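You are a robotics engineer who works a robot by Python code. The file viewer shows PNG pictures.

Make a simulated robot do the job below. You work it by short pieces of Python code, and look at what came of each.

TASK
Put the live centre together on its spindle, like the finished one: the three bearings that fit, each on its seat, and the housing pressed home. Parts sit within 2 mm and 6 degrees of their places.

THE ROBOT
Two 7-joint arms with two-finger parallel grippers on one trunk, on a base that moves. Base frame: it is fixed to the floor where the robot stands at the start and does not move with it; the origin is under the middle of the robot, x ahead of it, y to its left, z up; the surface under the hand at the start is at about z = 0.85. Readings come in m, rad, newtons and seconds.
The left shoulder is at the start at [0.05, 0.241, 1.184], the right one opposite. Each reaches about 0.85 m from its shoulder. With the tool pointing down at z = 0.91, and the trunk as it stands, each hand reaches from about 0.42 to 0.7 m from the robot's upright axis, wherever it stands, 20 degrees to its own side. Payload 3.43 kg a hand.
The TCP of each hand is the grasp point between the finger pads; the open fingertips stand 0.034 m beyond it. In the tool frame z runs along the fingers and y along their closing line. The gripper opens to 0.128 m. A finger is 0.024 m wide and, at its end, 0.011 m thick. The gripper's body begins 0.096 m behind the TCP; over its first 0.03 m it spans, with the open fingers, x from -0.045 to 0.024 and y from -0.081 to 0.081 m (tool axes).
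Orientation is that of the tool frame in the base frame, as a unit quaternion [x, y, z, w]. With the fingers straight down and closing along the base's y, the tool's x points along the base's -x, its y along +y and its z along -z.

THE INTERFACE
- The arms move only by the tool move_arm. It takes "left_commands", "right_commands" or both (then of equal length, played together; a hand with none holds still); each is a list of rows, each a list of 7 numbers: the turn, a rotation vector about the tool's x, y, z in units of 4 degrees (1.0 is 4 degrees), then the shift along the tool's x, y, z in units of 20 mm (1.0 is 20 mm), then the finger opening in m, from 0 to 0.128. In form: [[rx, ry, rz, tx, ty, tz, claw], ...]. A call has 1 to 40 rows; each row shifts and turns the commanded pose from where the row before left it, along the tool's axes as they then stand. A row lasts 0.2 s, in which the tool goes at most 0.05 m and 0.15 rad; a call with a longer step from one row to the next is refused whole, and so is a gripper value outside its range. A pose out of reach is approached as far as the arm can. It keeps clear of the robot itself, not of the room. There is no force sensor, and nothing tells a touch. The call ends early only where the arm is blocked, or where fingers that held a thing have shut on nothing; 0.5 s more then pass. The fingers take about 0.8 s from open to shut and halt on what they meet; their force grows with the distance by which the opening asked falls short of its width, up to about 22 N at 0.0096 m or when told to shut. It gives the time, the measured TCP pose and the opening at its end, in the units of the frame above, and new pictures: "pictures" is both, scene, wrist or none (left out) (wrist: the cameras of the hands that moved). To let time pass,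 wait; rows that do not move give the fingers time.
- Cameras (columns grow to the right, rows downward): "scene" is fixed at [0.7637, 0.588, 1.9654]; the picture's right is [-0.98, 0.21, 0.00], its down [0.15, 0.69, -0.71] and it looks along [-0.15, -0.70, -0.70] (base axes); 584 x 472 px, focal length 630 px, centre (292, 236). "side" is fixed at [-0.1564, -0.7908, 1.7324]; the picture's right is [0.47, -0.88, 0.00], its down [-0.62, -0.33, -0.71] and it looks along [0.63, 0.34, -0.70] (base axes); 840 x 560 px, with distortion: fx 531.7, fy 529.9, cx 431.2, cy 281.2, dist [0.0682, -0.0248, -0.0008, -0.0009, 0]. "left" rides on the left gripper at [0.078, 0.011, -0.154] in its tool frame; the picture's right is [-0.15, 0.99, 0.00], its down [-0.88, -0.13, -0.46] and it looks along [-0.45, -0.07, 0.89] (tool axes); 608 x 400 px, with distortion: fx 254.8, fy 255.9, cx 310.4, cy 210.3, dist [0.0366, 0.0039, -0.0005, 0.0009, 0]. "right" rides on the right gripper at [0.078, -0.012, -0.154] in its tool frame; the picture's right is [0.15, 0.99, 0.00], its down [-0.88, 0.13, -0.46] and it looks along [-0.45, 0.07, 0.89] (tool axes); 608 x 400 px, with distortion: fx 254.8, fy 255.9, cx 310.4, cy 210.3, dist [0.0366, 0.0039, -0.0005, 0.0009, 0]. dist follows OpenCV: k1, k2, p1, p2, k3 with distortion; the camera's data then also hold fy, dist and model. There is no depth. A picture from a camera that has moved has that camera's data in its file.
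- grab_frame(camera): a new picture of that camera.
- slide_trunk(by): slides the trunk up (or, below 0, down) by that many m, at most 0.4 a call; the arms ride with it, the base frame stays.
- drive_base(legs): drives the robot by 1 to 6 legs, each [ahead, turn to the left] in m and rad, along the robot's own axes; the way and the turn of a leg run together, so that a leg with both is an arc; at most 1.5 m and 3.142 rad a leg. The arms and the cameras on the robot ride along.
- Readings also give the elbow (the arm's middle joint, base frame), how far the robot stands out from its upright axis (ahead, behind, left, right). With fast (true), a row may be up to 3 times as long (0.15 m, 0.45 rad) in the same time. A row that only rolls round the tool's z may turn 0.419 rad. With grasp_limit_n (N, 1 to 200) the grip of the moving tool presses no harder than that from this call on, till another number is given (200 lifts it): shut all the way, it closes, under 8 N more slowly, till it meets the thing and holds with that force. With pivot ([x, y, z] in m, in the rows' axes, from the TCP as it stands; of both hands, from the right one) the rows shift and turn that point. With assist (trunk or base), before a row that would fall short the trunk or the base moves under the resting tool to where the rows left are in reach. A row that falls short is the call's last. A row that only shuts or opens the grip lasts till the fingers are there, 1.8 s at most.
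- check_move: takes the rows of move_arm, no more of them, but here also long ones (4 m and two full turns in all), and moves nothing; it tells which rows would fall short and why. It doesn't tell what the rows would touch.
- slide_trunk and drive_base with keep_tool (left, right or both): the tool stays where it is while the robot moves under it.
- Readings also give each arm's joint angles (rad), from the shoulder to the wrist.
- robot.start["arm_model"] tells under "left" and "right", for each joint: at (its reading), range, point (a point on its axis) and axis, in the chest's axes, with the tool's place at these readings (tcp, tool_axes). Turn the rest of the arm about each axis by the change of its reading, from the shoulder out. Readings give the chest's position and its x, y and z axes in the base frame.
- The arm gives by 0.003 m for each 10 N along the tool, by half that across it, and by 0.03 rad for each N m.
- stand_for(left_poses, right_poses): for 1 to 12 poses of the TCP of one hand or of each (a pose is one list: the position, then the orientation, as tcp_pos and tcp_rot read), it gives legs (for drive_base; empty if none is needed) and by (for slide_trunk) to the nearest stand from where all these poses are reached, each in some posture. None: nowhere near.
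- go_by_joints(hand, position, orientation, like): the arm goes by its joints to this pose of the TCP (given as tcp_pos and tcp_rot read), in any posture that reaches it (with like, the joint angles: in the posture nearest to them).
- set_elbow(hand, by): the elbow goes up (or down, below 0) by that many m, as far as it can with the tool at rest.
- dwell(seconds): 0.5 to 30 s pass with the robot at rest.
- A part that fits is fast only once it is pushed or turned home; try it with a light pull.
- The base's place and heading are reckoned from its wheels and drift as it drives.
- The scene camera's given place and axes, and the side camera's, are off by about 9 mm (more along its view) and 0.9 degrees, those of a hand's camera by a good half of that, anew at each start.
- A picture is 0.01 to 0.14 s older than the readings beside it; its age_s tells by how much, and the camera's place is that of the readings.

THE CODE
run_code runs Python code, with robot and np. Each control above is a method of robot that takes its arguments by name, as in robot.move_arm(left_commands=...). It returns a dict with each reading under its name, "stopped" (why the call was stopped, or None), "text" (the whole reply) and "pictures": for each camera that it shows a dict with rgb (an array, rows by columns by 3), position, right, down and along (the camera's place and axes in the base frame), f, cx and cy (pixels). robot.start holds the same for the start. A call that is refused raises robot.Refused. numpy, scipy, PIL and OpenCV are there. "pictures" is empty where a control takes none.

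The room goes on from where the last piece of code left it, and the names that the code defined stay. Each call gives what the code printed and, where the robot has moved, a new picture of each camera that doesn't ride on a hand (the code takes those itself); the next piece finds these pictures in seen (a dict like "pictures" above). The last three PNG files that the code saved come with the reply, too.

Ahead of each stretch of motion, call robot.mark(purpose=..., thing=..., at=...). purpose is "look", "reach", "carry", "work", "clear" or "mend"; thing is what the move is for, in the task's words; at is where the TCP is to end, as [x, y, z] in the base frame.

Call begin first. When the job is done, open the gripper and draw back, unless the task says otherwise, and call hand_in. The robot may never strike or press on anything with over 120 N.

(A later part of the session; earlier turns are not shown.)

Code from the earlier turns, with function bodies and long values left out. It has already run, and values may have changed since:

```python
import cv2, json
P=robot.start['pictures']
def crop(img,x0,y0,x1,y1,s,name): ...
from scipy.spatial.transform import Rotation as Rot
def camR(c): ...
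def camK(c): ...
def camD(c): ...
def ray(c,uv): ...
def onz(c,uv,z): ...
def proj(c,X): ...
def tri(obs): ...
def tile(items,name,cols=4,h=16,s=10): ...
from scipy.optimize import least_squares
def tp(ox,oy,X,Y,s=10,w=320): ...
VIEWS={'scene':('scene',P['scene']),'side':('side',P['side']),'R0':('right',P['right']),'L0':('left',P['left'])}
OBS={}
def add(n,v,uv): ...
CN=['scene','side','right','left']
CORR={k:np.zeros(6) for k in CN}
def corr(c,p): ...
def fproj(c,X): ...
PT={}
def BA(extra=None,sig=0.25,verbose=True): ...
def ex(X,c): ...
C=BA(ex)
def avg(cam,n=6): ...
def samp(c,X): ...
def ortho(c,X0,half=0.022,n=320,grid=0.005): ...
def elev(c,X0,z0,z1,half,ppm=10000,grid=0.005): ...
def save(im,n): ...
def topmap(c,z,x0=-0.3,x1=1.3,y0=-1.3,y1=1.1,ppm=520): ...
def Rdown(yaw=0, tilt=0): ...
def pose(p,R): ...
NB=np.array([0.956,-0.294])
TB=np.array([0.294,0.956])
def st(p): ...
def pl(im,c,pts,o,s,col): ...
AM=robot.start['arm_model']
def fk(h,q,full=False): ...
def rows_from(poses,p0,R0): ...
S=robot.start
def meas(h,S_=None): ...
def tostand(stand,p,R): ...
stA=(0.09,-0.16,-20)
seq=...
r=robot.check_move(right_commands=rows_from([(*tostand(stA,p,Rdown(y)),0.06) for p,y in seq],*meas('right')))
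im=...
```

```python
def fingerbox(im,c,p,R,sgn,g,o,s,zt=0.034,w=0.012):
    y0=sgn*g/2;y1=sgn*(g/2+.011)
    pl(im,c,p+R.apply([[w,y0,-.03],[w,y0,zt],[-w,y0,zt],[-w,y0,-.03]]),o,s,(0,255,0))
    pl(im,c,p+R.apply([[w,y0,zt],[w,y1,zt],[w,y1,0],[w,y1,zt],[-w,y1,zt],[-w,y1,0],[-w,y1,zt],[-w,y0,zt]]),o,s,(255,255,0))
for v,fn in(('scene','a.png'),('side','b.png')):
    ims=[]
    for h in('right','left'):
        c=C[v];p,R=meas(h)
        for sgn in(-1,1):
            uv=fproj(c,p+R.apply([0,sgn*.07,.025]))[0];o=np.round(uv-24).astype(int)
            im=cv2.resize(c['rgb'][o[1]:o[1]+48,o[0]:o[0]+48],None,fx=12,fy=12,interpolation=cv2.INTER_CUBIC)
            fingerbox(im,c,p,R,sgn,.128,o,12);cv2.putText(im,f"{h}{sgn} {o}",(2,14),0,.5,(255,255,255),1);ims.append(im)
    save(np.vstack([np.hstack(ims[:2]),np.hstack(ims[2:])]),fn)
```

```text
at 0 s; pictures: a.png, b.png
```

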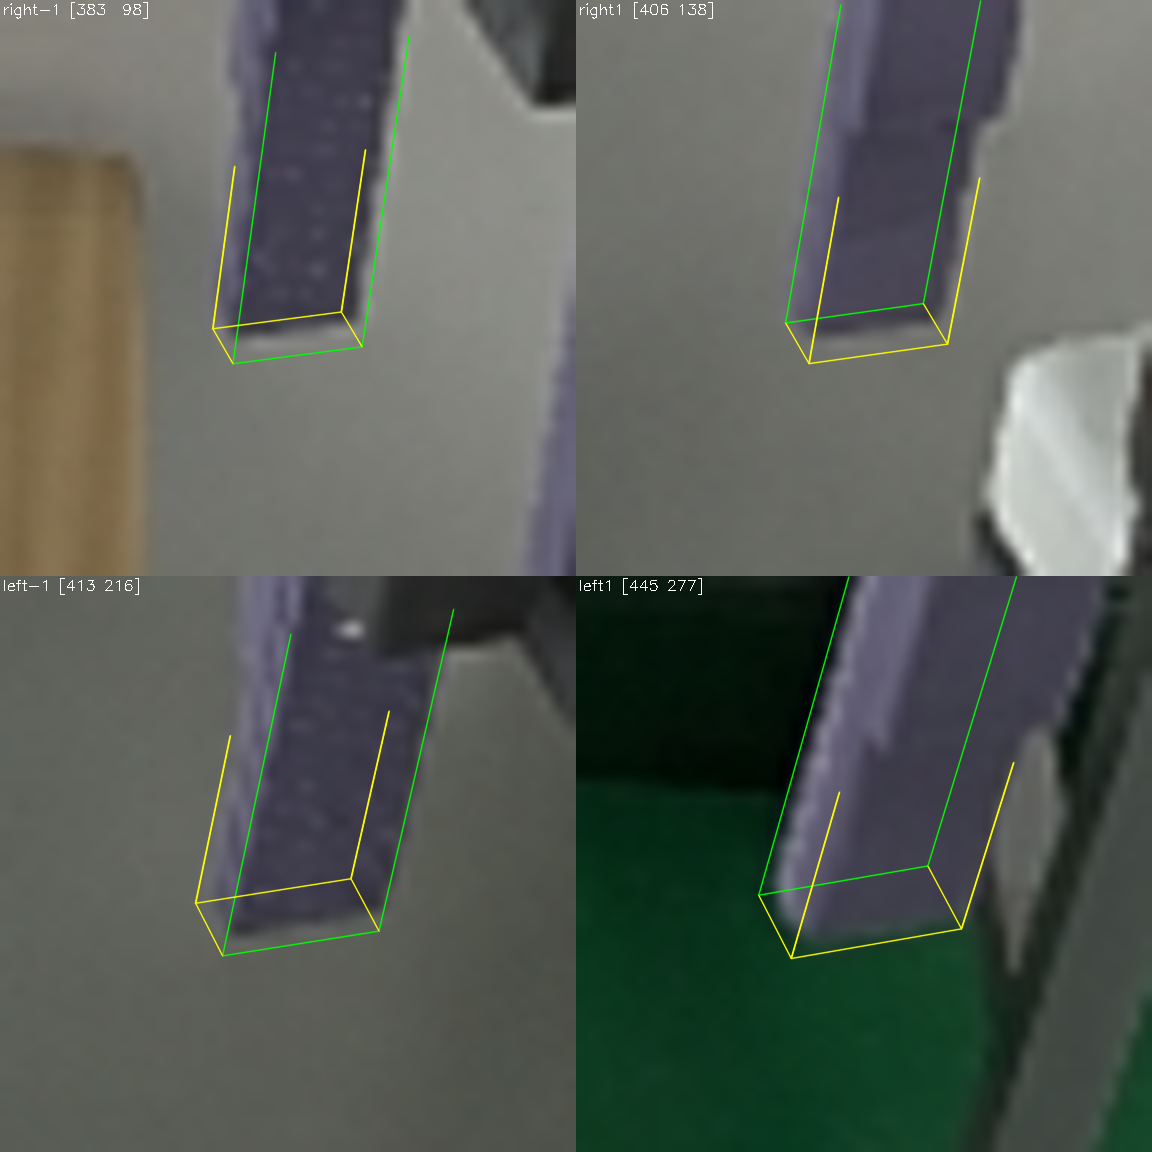

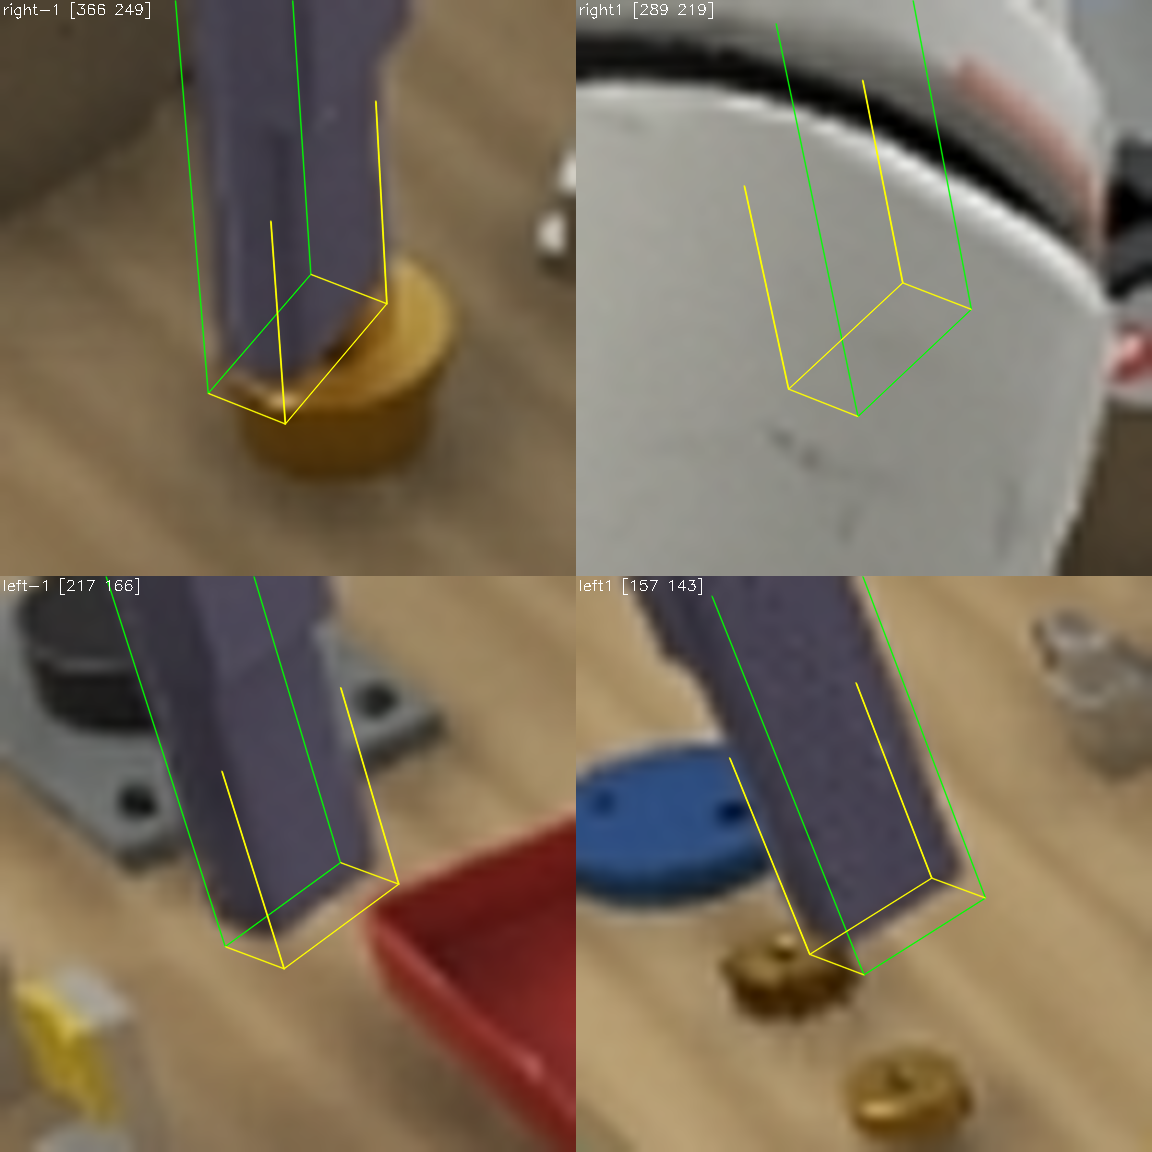

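```python
TOOLPT={}
for h,v,pp in(('right','R0',{(-1,1):(337,183),(-1,-1):(342,405),(1,1):(338,196),(1,-1):(275,398)}),('left','L0',{(-1,1):(317,174),(-1,-1):(382,380),(1,1):(318,163),(1,-1):(317,387)})):
    p,R=meas(h)
    for (sg,sx),XY in pp.items():
        o=np.round(fproj(C[v],p+R.apply([0,sg*.064,.02]))[0]-40)
        n=f'f{h[0]}{sg}{sx}';add(n,v,o+(np.array(XY)+.5)/8-.5);TOOLPT[n]=(p,R,sg,sx,.128)
def a12(n,v,o,XY): add(n,v,np.array(o)+(np.array(XY)%576+.5)/12-.5)
a12('fl11','side',(157,143),(848,947));a12('fl1-1','side',(157,143),(966,873))
a12('fr-1-1','scene',(383,98),(238,341));a12('fr-11','scene',(383,98),(358,325))
a12('fl-1-1','scene',(413,216),(233,938));a12('fl-11','scene',(413,216),(378,915))
def ex2(X,c):
    r=ex(X,c);T=np.array([R.inv().apply(X[n]-p)*[sx,sg,1]-[0,g/2,0] for n,(p,R,sg,sx,g) in TOOLPT.items()])
    m=T.mean(0);ex2.m=m
    return r+list(((T-m)/.0004).ravel())+list((m-[.012,0,.034])/[.001,.001,.004])
C=BA(ex2);print(ex2.m)
for y in(-40,-60,-90):
  for stA in((0.09,-0.16,-20),(0.09,-0.18,-20),(0.11,-0.19,-30),(0.08,-0.16,-10)):
    seq=[([.33,-.80,1.08],-80),([.343,-.896,.98],-85),([.343,-.896,.888],-85),([.343,-.88,1.0],-85),([.36,-.6,1.08],y),([.548,-.4315,1.02],y),([.548,-.4315,.94],y),([.548,-.4315,1.0],y),([.436,-.22,.98],y),([.436,-.22,.888],y),([.436,-.22,1.0],y),([.548,-.4315,1.0],y),([.4,-.3225,.98],y),([.4,-.3225,.888],y)]
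    r=robot.check_move(right_commands=rows_from([(*tostand(stA,p,Rdown(y_)),0.06) for p,y_ in seq],*meas('right')));print(y,stA,r['text'])
```

```text
Traceback (most recent call last):
  File "code11", line 16, in <module>
    C=BA(ex2);print(ex2.m)
  File "code5", line 64, in BA
    s=least_squares(f,x0,x_scale=0.001,loss='soft_l1',f_scale=2)
  File "code5", line 62, in f
    if extra: r.append(np.array(extra(dict(zip(names,X)),{k:x[6*i:6*i+6] for i,k in enumerate(CN)})))
                                ~~~~~^^^^^^^^^^^^^^^^^^^^^^^^^^^^^^^^^^^^^^^^^^^^^^^^^^^^^^^^^^^^^^
  File "code11", line 13, in ex2
    r=ex(X,c);T=np.array([R.inv().apply(X[n]-p)*[sx,sg,1]-[0,g/2,0] for n,(p,R,sg,sx,g) in TOOLPT.items()])
                                        ~^^^
KeyError: 'fr11'
at 0 s; pictures: none, as the robot has not moved
```

```python
STAND={'R0':0,'L0':0};SOFF={}
def shiftcam(c,s):
    # reported frame -> world frame, s=(dx,dy,dz,dyaw) about the spindle
    Rz=Rot.from_euler('z',s[3]).as_matrix();o=np.array([.548,-.4315,0]);d=dict(c)
    d['position']=Rz@(c['position']-o)+o+s[:3]
    for k in('right','down','along'): d[k]=Rz@c[k]
    return d
def BA(extra=None,sig=0.2,show=None):
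    names=[n for n in OBS if len(OBS[n])>=2 or n in TOOLPT]
    hv=[v for v in VIEWS if VIEWS[v][0] in('left','right')]
    ns=max(STAND.values())
    x0=[CORR[k] for k in CN]+[np.zeros(6) for v in hv]+[SOFF.get(i+1,np.zeros(4)) for i in range(ns)]
    for n in names:
        if n in TOOLPT and n not in PT:
            p,R,sg,sx,g=TOOLPT[n];PT[n]=p+R.apply([sx*.012,sg*g/2,.032])
        x0.append(PT[n] if n in PT else tri([(corr(VIEWS[v][1],CORR[VIEWS[v][0]]),uv) for v,uv in OBS[n].items()])[0])
    x0=np.concatenate(x0); o1=24+6*len(hv);o=o1+4*ns
    byv={v:[i for i,n in enumerate(names) if v in OBS[n]] for v in VIEWS}
    UV={v:np.array([OBS[names[i]][v] for i in ii]) for v,ii in byv.items()}
    def cams(x):
        C={}
        for v,(k,c) in VIEWS.items():
            p=x[6*CN.index(k):6*CN.index(k)+6]
            if v in hv: p=p+x[24+6*hv.index(v):30+6*hv.index(v)]
            C[v]=corr(c,p)
            if STAND.get(v,0): C[v]=shiftcam(C[v],x[o1+4*STAND[v]-4:o1+4*STAND[v]])
        return C
    def f(x):
        r=[];X=x[o:].reshape(-1,3);C=cams(x)
        for v,ii in byv.items():
            if ii: r.append(((fproj(C[v],X[ii])-UV[v])/sig).ravel())
        for i,k in enumerate(CN):
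            s=1 if i<2 else 0.55
            r.append(x[6*i:6*i+6]/(s*np.array([.009,.009,.009,.005,.005,.008])))
        for i in range(len(hv)): r.append(x[24+6*i:30+6*i]/np.array([.0012,.0012,.0012,.0003,.0003,.0003]))
        for i in range(ns): r.append(x[o1+4*i:o1+4*i+4]/np.array([.01,.01,.0003,.02]))
        if extra: r.append(np.array(extra(dict(zip(names,X)),{k:x[6*i:6*i+6] for i,k in enumerate(CN)})))
        return np.concatenate(r)
    s=least_squares(f,x0,x_scale=0.001,loss='soft_l1',f_scale=2,max_nfev=25)
    cov=np.linalg.inv(s.jac.T@s.jac);sd_=np.sqrt(np.diag(cov))
    for i,k in enumerate(CN):
        CORR[k]=s.x[6*i:6*i+6]
        print(k,np.round(np.degrees(CORR[k][:3]),2),np.round(CORR[k][3:]*1000,1),'+-',np.round(np.degrees(sd_[6*i:6*i+3]),2),np.round(sd_[6*i+3:6*i+6]*1000,1))
    for i in range(ns): SOFF[i+1]=s.x[o1+4*i:o1+4*i+4];print('stand',i+1,np.round(SOFF[i+1],4))
    C=cams(s.x)
    for i,n in enumerate(names):
        PT[n]=s.x[o+3*i:o+3*i+3]
        e={v:round(float(np.linalg.norm(fproj(C[v],PT[n])[0]-uv)),2) for v,uv in OBS[n].items()}
        if show is None or n in show or max(e.values())>0.6: print(n,np.round(PT[n],4),np.round(sd_[o+3*i:o+3*i+3]*1000,1),e)
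    return C
C=BA(ex2);print(ex2.m)
for y in(-40,-60,-90):
  for stA in((0.09,-0.16,-20),(0.09,-0.18,-20),(0.11,-0.19,-30),(0.08,-0.16,-10)):
    seq=[([.33,-.80,1.08],-80),([.343,-.896,.98],-85),([.343,-.896,.888],-85),([.343,-.88,1.0],-85),([.36,-.6,1.08],y),([.548,-.4315,1.02],y),([.548,-.4315,.94],y),([.548,-.4315,1.0],y),([.436,-.22,.98],y),([.436,-.22,.888],y),([.436,-.22,1.0],y),([.548,-.4315,1.0],y),([.4,-.3225,.98],y),([.4,-.3225,.888],y)]
    r=robot.check_move(right_commands=rows_from([(*tostand(stA,p,Rdown(y_)),0.06) for p,y_ in seq],*meas('right')));print(y,stA,r['text'])
```

```text
scene [ 0.15  0.39 -0.18] [-6.8 -8.9 13.3] +- [0.08 0.1  0.1 ] [2.2 2.5 2.7]
side [ 0.15 -0.25  0.18] [-3.4  0.7 -3.3] +- [0.12 0.12 0.08] [2.1 2.4 2.2]
right [ 0.42 -0.44 -0.09] [-1.1 -2.9  1.1] +- [0.13 0.11 0.1 ] [0.5 1.1 2. ]
left [-0.05  0.06  0.41] [ 2.6 -0.4  1.5] +- [0.13 0.11 0.1 ] [0.5 1.1 2.1]
black [ 0.3423 -0.8949  0.8628] [1.1 1.4 2.6] {'scene': 0.05, 'side': 0.06, 'R0': 0.09}
blue [ 0.3776 -0.3695  0.8623] [0.8 0.6 2.4] {'scene': 0.04, 'side': 0.07, 'R0': 0.09, 'L0': 0.08}
red [ 0.3986 -0.3228  0.8647] [0.8 0.5 2.4] {'scene': 0.11, 'side': 0.16, 'R0': 0.07, 'L0': 0.13}
tan [ 0.4355 -0.2208  0.8618] [0.8 0.5 2.4] {'scene': 0.1, 'side': 0.03, 'R0': 0.1, 'L0': 0.14}
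tip [ 0.5474 -0.4317  0.9414] [0.8 0.6 2.5] {'scene': 0.2, 'side': 0.15, 'R0': 0.02, 'L0': 0.15}
flange [ 0.5474 -0.4316  0.9067] [0.8 0.7 2.5] {'scene': 0.03, 'side': 0.06, 'R0': 0.08}
stop [ 0.5218 -0.5119  1.0325] [0.6 0.6 2.4] {'L0': 0.07, 'scene': 0.09, 'side': 0.2, 'R0': 0.18}
htop [ 0.9587 -0.0575  0.9819] [1.5 1.  2.8] {'scene': 0.07, 'side': 0.11}
pl2 [ 0.4424 -0.5153  0.8606] [0.8 0.7 2.5] {'scene': 0.17, 'side': 0.04, 'R0': 0.07, 'L0': 0.09}
pl1 [ 0.4397 -0.5415  0.8606] [0.9 0.8 2.5] {'scene': 0.2, 'side': 0.06, 'R0': 0.39, 'L0': 0.09}
pl3 [ 0.4453 -0.4894  0.8606] [0.8 0.7 2.5] {'scene': 0.24, 'side': 0.18, 'R0': 0.09, 'L0': 0.07}
n1 [ 0.4508 -0.2827  0.8787] [0.7 0.5 2.5] {'scene': 0.15, 'side': 0.05, 'R0': 0.03, 'L0': 0.06}
n2 [ 0.6466 -0.3223  0.8787] [1.  0.7 2.5] {'scene': 0.07, 'side': 0.03, 'R0': 0.08, 'L0': 0.08}
j2 [ 0.4714 -0.0899  0.8831] [0.8 0.6 2.5] {'scene': 0.03, 'L0': 0.03}
j1 [ 0.4939 -0.0181  0.8831] [0.8 0.6 2.5] {'scene': 0.04, 'L0': 0.02, 'R0': 0.03}
j3 [0.5166 0.0536 0.8831] [0.9 0.7 2.5] {'scene': 0.01, 'side': 0.02, 'L0': 0.03, 'R0': 0.04}
br [ 0.5734 -0.3004  0.9138] [0.8 0.6 2.5] {'scene': 0.03, 'R0': 0.03}
c1 [ 0.5845 -0.1803  0.9101] [0.8 0.6 2.5] {'scene': 0.12, 'side': 0.13, 'R0': 0.04, 'L0': 0.08}
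c2 [ 0.6863 -0.1577  0.9101] [1.  0.6 2.5] {'scene': 0.07, 'side': 0.1, 'R0': 0.13, 'L0': 0.08}
cr [ 0.5588 -0.1498  0.9102] [0.8 0.6 2.5] {'scene': 0.05, 'R0': 0.08, 'L0': 0.03}
c3 [ 0.6159 -0.0811  0.9101] [0.9 0.6 2.5] {'scene': 0.01, 'L0': 0.02}
af [ 0.4273 -0.6948  0.9956] [0.7 0.9 2.4] {'scene': 0.13, 'side': 0.0, 'R0': 0.07}
fr-11 [ 0.294  -0.4697  1.1891] [0.3 0.3 2.2] {'R0': 0.04, 'scene': 0.04}
fr-1-1 [ 0.3163 -0.4694  1.1891] [0.3 0.3 2.2] {'R0': 0.06, 'scene': 0.05}
fr11 [ 0.2945 -0.3394  1.1893] [0.3 0.3 2.3] {'R0': 0.08}
fr1-1 [ 0.3168 -0.3391  1.1894] [0.3 0.3 2.3] {'R0': 0.07}
fl-11 [ 0.3563 -0.1284  1.181 ] [0.2 0.3 2.3] {'L0': 0.04, 'scene': 0.04}
fl-1-1 [ 0.3788 -0.1284  1.1813] [0.2 0.3 2.3] {'L0': 0.05, 'scene': 0.14}
fl11 [0.3563 0.0018 1.1811] [0.3 0.4 2.2] {'L0': 0.04, 'side': 0.13}
fl1-1 [0.379  0.0018 1.1811] [0.3 0.4 2.2] {'L0': 0.06, 'side': 0.16}
[0.01122681 0.00111191 0.03023737]
-40 (0.09, -0.16, -20) right hand would fall short: row 3, 6, 7, 8, 9, 10, 11, 12, 13, 14 (row 3: joint 1 at its end (1 is at the shoulder); short by 0.003 m and 0.0 rad; another posture of the arm reaches the last pose; with assist the robot looks for a place from which the rows are in reach)
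-40 (0.09, -0.18, -20) right hand would fall short: row 6, 7, 8, 9, 10, 11, 12, 13, 14 (row 6: joint 1, 2 at its end (1 is at the shoulder); short by 0.083 m and 0.0 rad; another posture of the arm reaches the last pose; with assist the robot looks for a place from which the rows are in reach)
-40 (0.11, -0.19, -30) right hand would fall short: row 3, 6, 7, 8, 9, 10, 11, 12, 13, 14 (row 3: joint 1, 2 at its end (1 is at the shoulder); short by 0.018 m and 0.0 rad; another posture of the arm reaches the last pose; with assist the robot looks for a place from which the rows are in reach)
-40 (0.08, -0.16, -10) right hand would fall short: row 7, 9, 10, 11, 12, 13, 14 (row 7: joint 1, 2 at its end (1 is at the shoulder); short by 0.04 m and 0.0 rad; another posture of the arm reaches the last pose; with assist the robot looks for a place from which the rows are in reach)
-60 (0.09, -0.16, -20) right hand would fall short: row 3, 6, 7, 8, 9, 10, 11, 12, 13, 14 (row 3: joint 1 at its end (1 is at the shoulder); short by 0.003 m and 0.0 rad; another posture of the arm reaches the last pose; with assist the robot looks for a place from which the rows are in reach)
-60 (0.09, -0.18, -20) right hand would fall short: row 6, 7, 8, 9, 10, 11, 12, 13, 14 (row 6: joint 1, 2 at its end (1 is at the shoulder); short by 0.084 m and 0.0 rad; another posture of the arm reaches the last pose; with assist the robot looks for a place from which the rows are in reach)
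-60 (0.11, -0.19, -30) right hand would fall short: row 3, 6, 7, 8, 9, 10, 11, 12, 13, 14 (row 3: joint 1, 2 at its end (1 is at the shoulder); short by 0.018 m and 0.0 rad; another posture of the arm reaches the last pose; with assist the robot looks for a place from which the rows are in reach)
-60 (0.08, -0.16, -10) right hand would fall short: row 7, 9, 10, 11, 12, 13, 14 (row 7: joint 1, 2 at its end (1 is at the shoulder); short by 0.04 m and 0.0 rad; another posture of the arm reaches the last pose; with assist the robot looks for a place from which the rows are in reach)
-90 (0.09, -0.16, -20) right hand would fall short: row 3, 6, 7, 8, 9, 10, 11, 12, 13, 14 (row 3: joint 1 at its end (1 is at the shoulder); short by 0.003 m and 0.0 rad; another posture of the arm reaches the last pose; with assist the robot looks for a place from which the rows are in reach)
-90 (0.09, -0.18, -20) right hand would fall short: row 6, 7, 8, 9, 10, 11, 12, 13, 14 (row 6: joint 1, 2 at its end (1 is at the shoulder); short by 0.083 m and 0.0 rad; another posture of the arm reaches the last pose; with assist the robot looks for a place from which the rows are in reach)
-90 (0.11, -0.19, -30) right hand would fall short: row 3, 6, 7, 8, 9, 10, 11, 12, 13, 14 (row 3: joint 1, 2 at its end (1 is at the shoulder); short by 0.018 m and 0.0 rad; another posture of the arm reaches the last pose; with assist the robot looks for a place from which the rows are in reach)
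-90 (0.08, -0.16, -10) right hand would fall short: row 7, 9, 10, 11, 12, 13, 14 (row 7: joint 1, 2 at its end (1 is at the shoulder); short by 0.04 m and 0.0 rad; another posture of the arm reaches the last pose; with assist the robot looks for a place from which the rows are in reach)
at 0 s; pictures: scene, side
```

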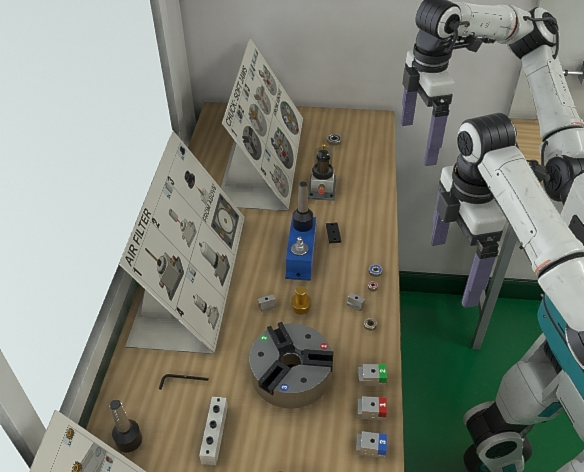

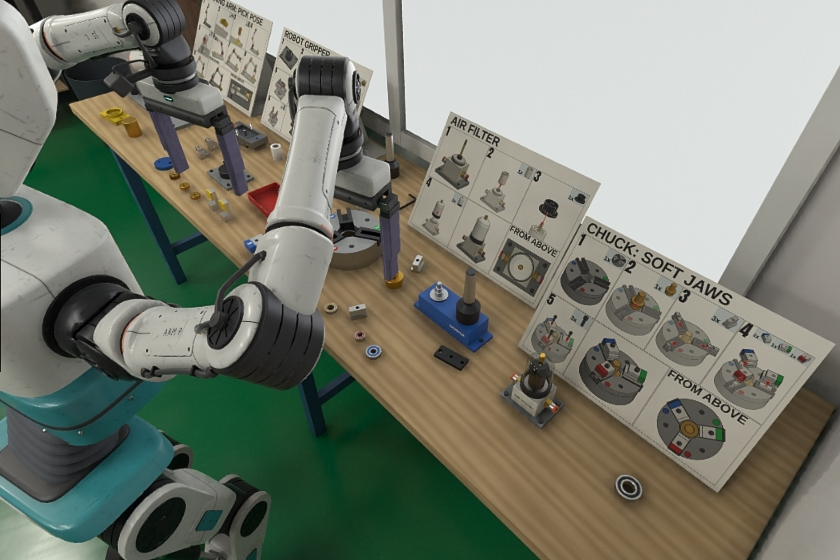

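```python
crop(P['scene']['rgb'],480,0,584,220,5,'a.png')
def ik(h,p,R,q0,chestz=1.184,ez=None):
    lo,hi=np.array(AM[h]['range']).T
    def f(q):
        a,B,pts=fk(h,q,True)
        r=[(a+[0,0,chestz]-p)*100,(B*R.inv()).as_rotvec()*20,(q-q0)*0.02]
        if ez is not None: r.append([(pts[3][2]+chestz-ez)*2])
        return np.concatenate(r)
    s=least_squares(f,np.clip(q0,lo+.03,hi-.03),bounds=(lo+.02,hi-.02))
    a,B,pts=fk(h,s.x,True)
    return s.x,np.linalg.norm(a+[0,0,chestz]-p),pts[3]+[0,0,chestz]
stA=(0.121,-0.153,-20)
q=np.array([1.5,1.0,-1.3,1.0,-1.5,1.5,-2.2])
best=[]
p,R=tostand(stA,[.335,-.87,1.0],Rdown(-85))
rng=np.random.default_rng(0)
for i in range(12):
    lo,hi=np.array(AM['right']['range']).T
    qq,e,el=ik('right',p,R,rng.uniform(lo,hi),ez=1.2)
    if e<1e-3: print(np.round(qq,2),np.round(el,3))
```

```text
[ 1.62  0.18  1.46  1.12 -1.58 -1.68 -0.18] [ 0.35  -0.318  1.202]
[ 1.62  0.19  1.45  1.12 -1.57 -1.69 -0.18] [ 0.35  -0.318  1.201]
[ 1.62  0.19  1.45  1.12 -1.57 -1.69 -0.18] [ 0.35  -0.318  1.201]
[ 1.7   1.28 -1.57  1.12 -1.59  1.7  -2.17] [ 0.156 -0.533  1.198]
[ 1.61  0.19  1.45  1.12 -1.56 -1.69 -0.18] [ 0.351 -0.318  1.2  ]
[ 1.61  0.19  1.44  1.12 -1.55 -1.7  -0.18] [ 0.351 -0.318  1.198]
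[ 2.22  0.39  2.36  1.12  0.45  1.15 -2.98] [ 0.282 -0.373  1.343]
[ 1.71  1.28 -1.59  1.12 -1.59  1.7  -2.17] [ 0.156 -0.533  1.199]
at 0 s; pictures: a.png
```

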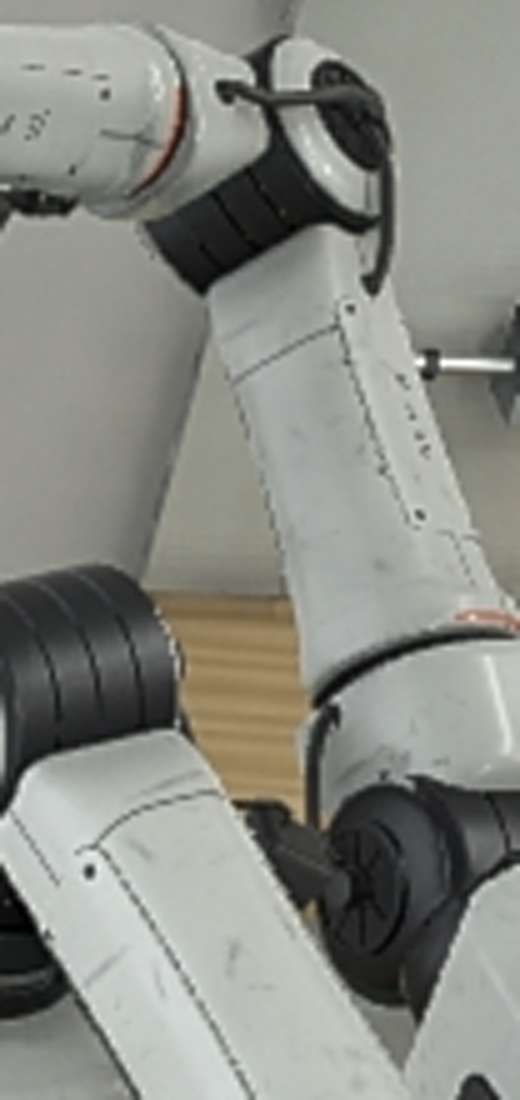

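```python
qg=np.array([1.7,1.28,-1.57,1.12,-1.59,1.7,-2.17]);q0=np.array(S['right_joint angles'])
for t in np.linspace(0,1,9):
    a,B,pts=fk('right',q0+(qg-q0)*t,True)
    w=Rot.from_euler('z',stA[2],degrees=True).apply(a)+[stA[0],stA[1],1.184]
    print(np.round(w,3),np.round(B.apply([0,0,1]),2),np.round(pts[3],2))
robot.mark(purpose='reach',thing='large black bearing',at=[.342,-.895,.888])
S=robot.drive_base(legs=[[0,-0.90],[0.195,0],[0,0.55]]);print(S['text'])
```

```text
[ 0.27  -0.638  1.22 ] [-0. -0. -1.] [ 0.05 -0.51  0.16]
[ 0.258 -0.692  1.203] [ 0.07  0.09 -0.99] [ 0.03 -0.52  0.13]
[ 0.249 -0.738  1.172] [ 0.12  0.16 -0.98] [ 0.02 -0.54  0.09]
[ 0.249 -0.773  1.131] [ 0.14  0.22 -0.96] [ 0.03 -0.55  0.06]
[ 0.258 -0.798  1.087] [ 0.14  0.26 -0.96] [ 0.04 -0.55  0.03]
[ 0.276 -0.815  1.046] [ 0.11  0.26 -0.96] [ 0.07 -0.55  0.01]
[ 0.298 -0.829  1.015] [ 0.08  0.22 -0.97] [ 0.1  -0.55 -0.  ]
[ 0.32  -0.845  0.998] [ 0.03  0.14 -0.99] [ 0.13 -0.54 -0.  ]
[ 0.336 -0.869  1.   ] [-0.  0. -1.] [ 0.16 -0.53  0.01]
t: 5.5
left_tcp_pos: [0.4521, -0.3336, 1.2103]
left_tcp_rot: [0.166, 0.986, 0.0, 0.0]
left_opening: 0.1279
left_joint angles: [2.128, -0.017, -1.384, 1.286, -1.063, 1.864, -1.707]
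left_elbow: [0.4918, -0.0493, 1.3496]
right_tcp_pos: [0.2834, -0.6369, 1.2192]
right_tcp_rot: [0.166, 0.986, 0.0, 0.0]
right_opening: 0.128
right_joint angles: [0.134, 2.08, 0.407, 1.812, -0.906, 1.915, -2.709]
right_elbow: [0.0043, -0.6468, 1.343]
trunk travel left (down, up): [-0.355, 0.046]
robot x, y, heading: [0.1286, -0.1503, -0.331]
stands out: [0.412, 0.28, 0.292, 0.58]
chest position: [0.1273, -0.1534, 1.1821]
chest axes: [[0.9449, -0.3275, 0.0002], [0.3275, 0.9449, 0.0004], [-0.0003, -0.0003, 1.0]]
at 6 s; pictures: scene, side
```

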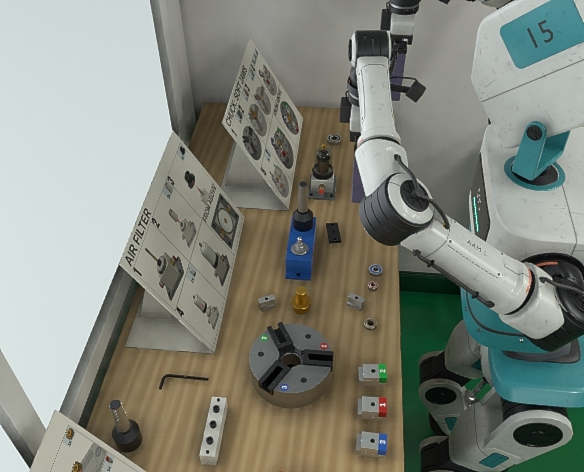

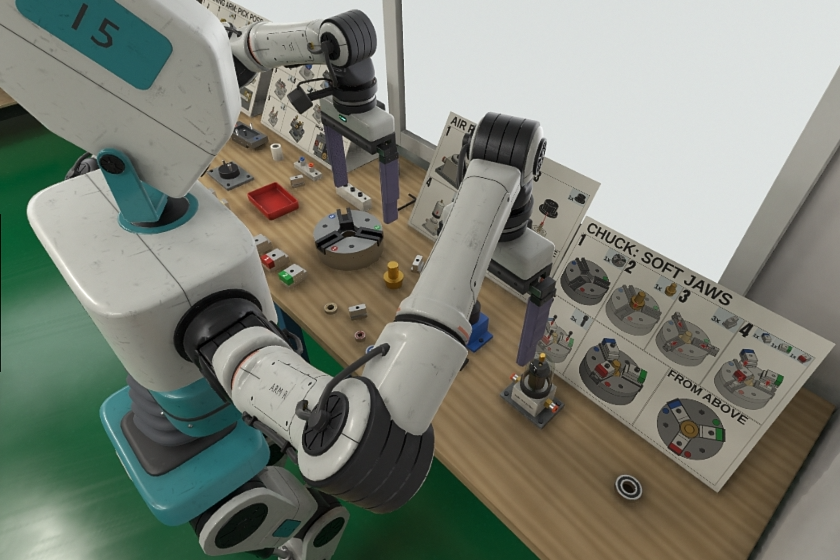

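```python
from scipy.optimize import minimize
from scipy.ndimage import map_coordinates, spline_filter
RAD={'black':(.011,.0205),'blue':(.003,.015),'red':(.002,.011),'tan':(.004,.013),'pl1':(0,.0042),'pl2':(0,.006),'pl3':(0,.0042),'n1':(0,.0045),'n2':(0,.0045),'j1':(0,.007),'j2':(0,.007),'j3':(0,.007),'c1':(0,.009),'c2':(0,.009),'c3':(0,.009),'cr':(.004,.009)}
def lin(c):
    if '_g' not in c: c['_g']=[spline_filter(c['rgb'][...,i].astype(float)) for i in range(3)]
    return c['_g']
def sampf(c,X):
    sh=X.shape[:-1];uv=fproj(c,X.reshape(-1,3))
    return np.stack([map_coordinates(g,[uv[:,1],uv[:,0]],order=3,prefilter=False,mode='nearest') for g in lin(c)],-1).reshape(*sh,3)
def radfit(c,X0,r0,r1,search=0.006,ang=None,ex_=(1,0,0),ey_=(0,1,0)):
    a=np.linspace(0,2*np.pi,48,endpoint=False) if ang is None else ang
    ex_=np.array(ex_,float);ey_=np.array(ey_,float)
    r=np.linspace(max(r0,.0004),r1,24);D=r[:,None,None]*(np.cos(a)[None,:,None]*ex_+np.sin(a)[None,:,None]*ey_)
    def cost(d):
        I=sampf(c,X0+D+(d[0]*ex_+d[1]*ey_)/1000)
        return np.mean(np.abs(I-np.median(I,1,keepdims=True)))/(np.mean(np.abs(I-I.mean((0,1))))+1e-6)+3/(I.std((0,1)).mean()+1)
    g=np.arange(-search,search+1e-6,0.001)*1000
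    d=min(((x,y) for x in g for y in g),key=cost)
    s=minimize(cost,d,method='Nelder-Mead',options=dict(xatol=.01,fatol=1e-4,initial_simplex=[d,(d[0]+.5,d[1]),(d[0],d[1]+.5)]))
    return X0+(s.x[0]*ex_+s.x[1]*ey_)/1000,s.fun
CUR=1
def wcam(k,c): 
    c=corr(c,CORR[k])
    return shiftcam(c,SOFF.get(CUR,np.zeros(4))) if k in('left','right') else c
def view(name,k,pts,search=0.005,thr=0.55,fn='c.png',n=4):
    if name not in VIEWS: VIEWS[name]=(k,avg(k,n));STAND[name]=CUR;POSE[name]=(*meas(k),S[k+'_opening'])
    c=wcam(k,VIEWS[name][1]);ims=[]
    for nm in pts:
        X,e=radfit(c,PT[nm],*RAD[nm],search=search)
        ok=e<thr;print(name,nm,np.round((X-PT[nm])[:2]*1000,2),round(e,2),ok)
        if ok: add(nm,name,fproj(c,X)[0])
        im=ortho(c,X,half=max(.012,RAD[nm][1]*1.25),n=200);cv2.putText(im,nm,(2,14),0,.5,(255,255,0),1);ims.append(im)
    if ims:
        while len(ims)%6: ims.append(ims[0]*0)
        save(np.vstack([np.hstack(ims[i:i+6]) for i in range(0,len(ims),6)]),fn)
    return c
POSE={}
def show(c,fn,pts=None):
    im=cv2.resize(c['rgb'],None,fx=2,fy=2,interpolation=cv2.INTER_CUBIC)
    for n in (pts or list(RAD)+['tip','stop','htop']):
        if (PT[n]-c['position'])@c['along']>0.02:
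            u=(fproj(c,PT[n])[0]*2+.5)
            if abs(u).max()<3000: u=u.astype(int);cv2.circle(im,tuple(map(int,u)),1,(0,255,0),-1);cv2.putText(im,n,(int(u[0])+8,int(u[1])-8),0,.4,(255,255,0),1)
    save(im,fn)
show(view('R1','right',[]),'a.png');show(view('L1','left',[]),'b.png')
crop(seen['side']['rgb'],190,90,430,260,5,'c.png')
```

```text
at 6 s; pictures: a.png, b.png, c.png
```

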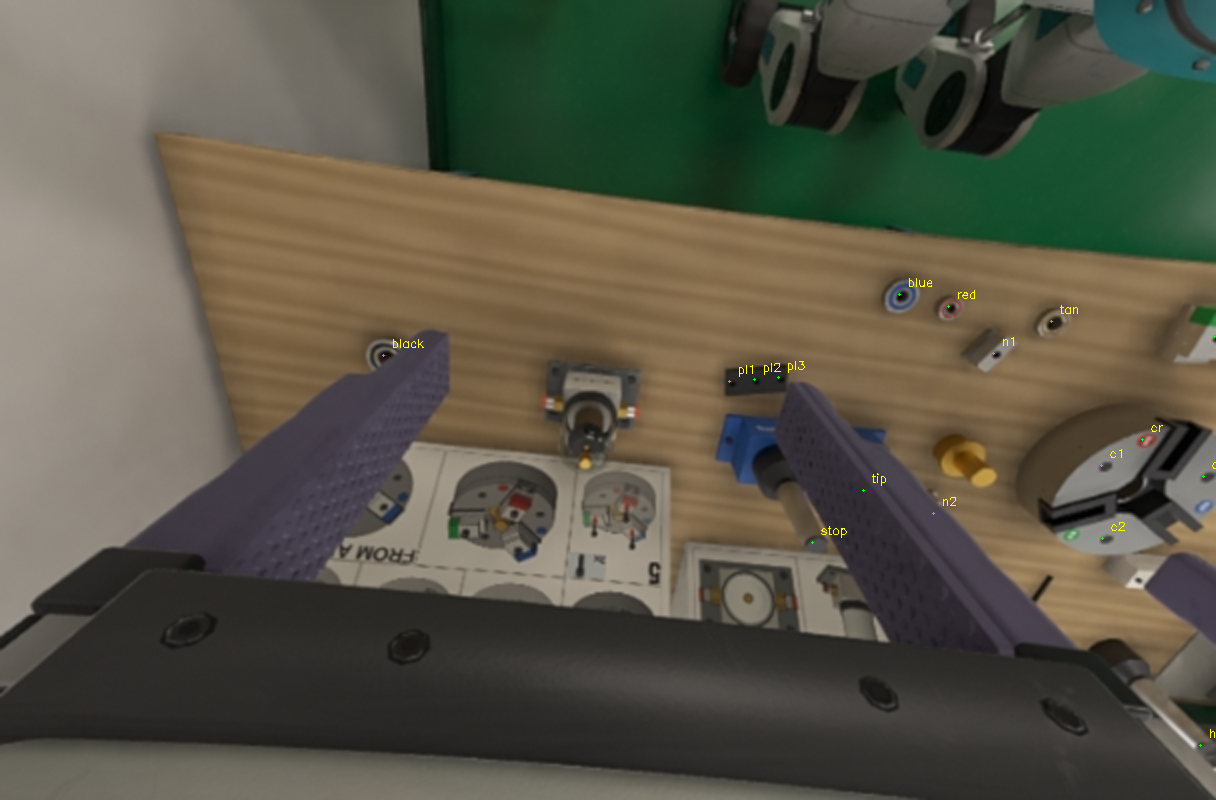

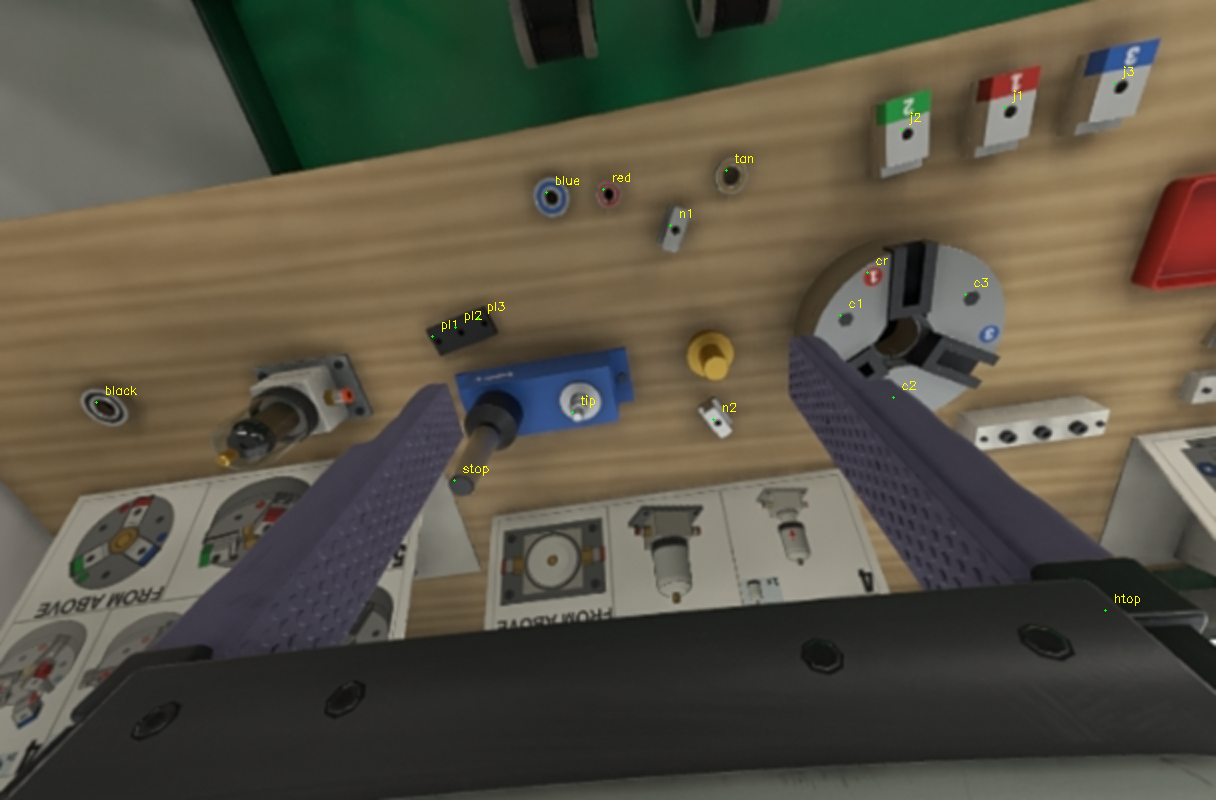

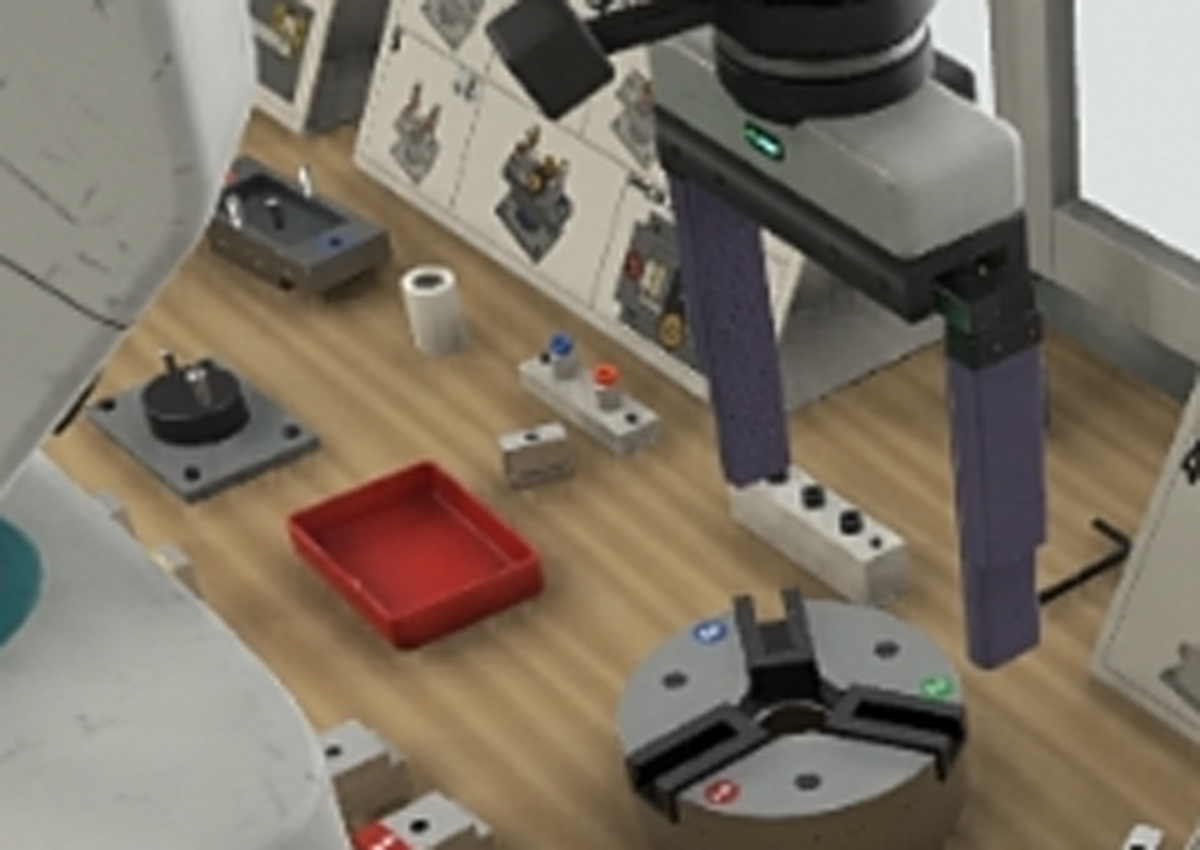

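```python
def Tc(c):
    T=np.eye(4);U,_,Vt=np.linalg.svd(camR(c).T);T[:3,:3]=U@Vt;T[:3,3]=c['position'];return T
def Tp(p,R):
    T=np.eye(4);T[:3,:3]=R.as_matrix();T[:3,3]=p;return T
def pr(T): return np.round(T[:3,3]*1000,2),np.round(np.degrees(Rot.from_matrix(T[:3,:3]).as_rotvec()),3)
inv=np.linalg.inv
for a,b in(('R0','L0'),('R1','L1')): print(pr(inv(Tc(VIEWS[a][1]))@Tc(VIEWS[b][1])))
def Tch(S_):
    T=np.eye(4);U,_,Vt=np.linalg.svd(np.array(S_['chest axes']).T);T[:3,:3]=U@Vt;T[:3,3]=S_['chest position'];return T
for v,S_ in(('R0',robot.start),('R1',S),('L0',robot.start),('L1',S)):
    h=VIEWS[v][0]
    print(v,'cam in tcp',pr(inv(Tp(*meas(h,S_)))@Tc(VIEWS[v][1])),'cam in fk',pr(inv(Tch(S_)@Tp(*fk(h,S_[h+'_joint angles'])))@Tc(VIEWS[v][1])))
for i in range(3):
    c=robot.grab_frame(camera='left')['pictures']['left'];print(c['position'],c['along'])
print(S['left_tcp_rot'],S['left_tcp_pos'],S['left_joint angles'])
_=view('R1','right',['blue','red','tan','n1','pl1','pl2','c1','c2','cr'],search=.008,fn='a.png')
_=view('L1','left',['black','blue','red','tan','n1','n2','pl1','pl2','pl3','c1','c3','cr','j1','j2','j3'],search=.009,fn='b.png')
```

```text
(array([350.4 ,  96.32,  59.22]), array([ 0.058, -7.764, 14.863]))
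(array([350.85,  97.81,  60.66]), array([-0.086, -7.747, 14.902]))
R0 cam in tcp (array([  76.5,  -11.1, -153.7]), array([-22.366, -19.295,  79.97 ])) cam in fk (array([  77.62,  -10.83, -153.36]), array([-22.421, -19.315,  80.047]))
R1 cam in tcp (array([  79.19,  -10.3 , -154.2 ]), array([-22.38 , -19.222,  79.918])) cam in fk (array([  79.55,  -10.57, -155.7 ]), array([-22.386, -19.334,  79.982]))
L0 cam in tcp (array([  78.09,   10.9 , -153.16]), array([-19.844, -23.222,  96.321])) cam in fk (array([  77.58,   10.73, -153.37]), array([-19.96 , -23.424,  96.186]))
L1 cam in tcp (array([  77.43,   11.8 , -154.  ]), array([-20.091, -23.317,  96.275])) cam in fk (array([  78.49,   11.08, -154.66]), array([-20.117, -23.19 ,  96.352]))
[ 0.3828 -0.2971  1.3643] [ 0.4053 -0.2112 -0.8895]
[ 0.3828 -0.2971  1.3643] [ 0.4053 -0.2112 -0.8895]
[ 0.3828 -0.2971  1.3643] [ 0.4053 -0.2112 -0.8895]
[0.166, 0.986, 0.0, 0.0] [0.4521, -0.3336, 1.2103] [2.128, -0.017, -1.384, 1.286, -1.063, 1.864, -1.707]
R1 blue [2.27 2.22] 0.32 True
R1 red [2.28 2.15] 0.42 True
R1 tan [1.9  2.32] 0.35 True
R1 n1 [1.96 2.58] 0.21 True
R1 pl1 [3.53 2.43] 0.51 True
R1 pl2 [2.67 2.12] 0.3 True
R1 c1 [1.97 3.73] 0.19 True
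R1 c2 [2.19 4.06] 0.22 True
R1 cr [ 1.7  -3.06] 0.97 False
L1 black [7.   1.27] 0.46 True
L1 blue [5.54 1.58] 0.23 True
L1 red [5.32 2.01] 0.28 True
L1 tan [5.29 2.11] 0.28 True
L1 n1 [5.05 2.04] 0.25 True
L1 n2 [5.59 2.73] 0.13 True
L1 pl1 [6.21 1.76] 0.48 True
L1 pl2 [6.03 1.63] 0.27 True
L1 pl3 [5.81 2.09] 0.38 True
L1 c1 [5.33 3.22] 0.17 True
L1 c3 [5.29 3.93] 0.17 True
L1 cr [4.98 3.24] 0.86 False
L1 j1 [4.58 3.43] 0.12 True
L1 j2 [4.75 3.1 ] 0.11 True
L1 j3 [4.65 3.88] 0.11 True
at 6 s; pictures: a.png, b.png
```

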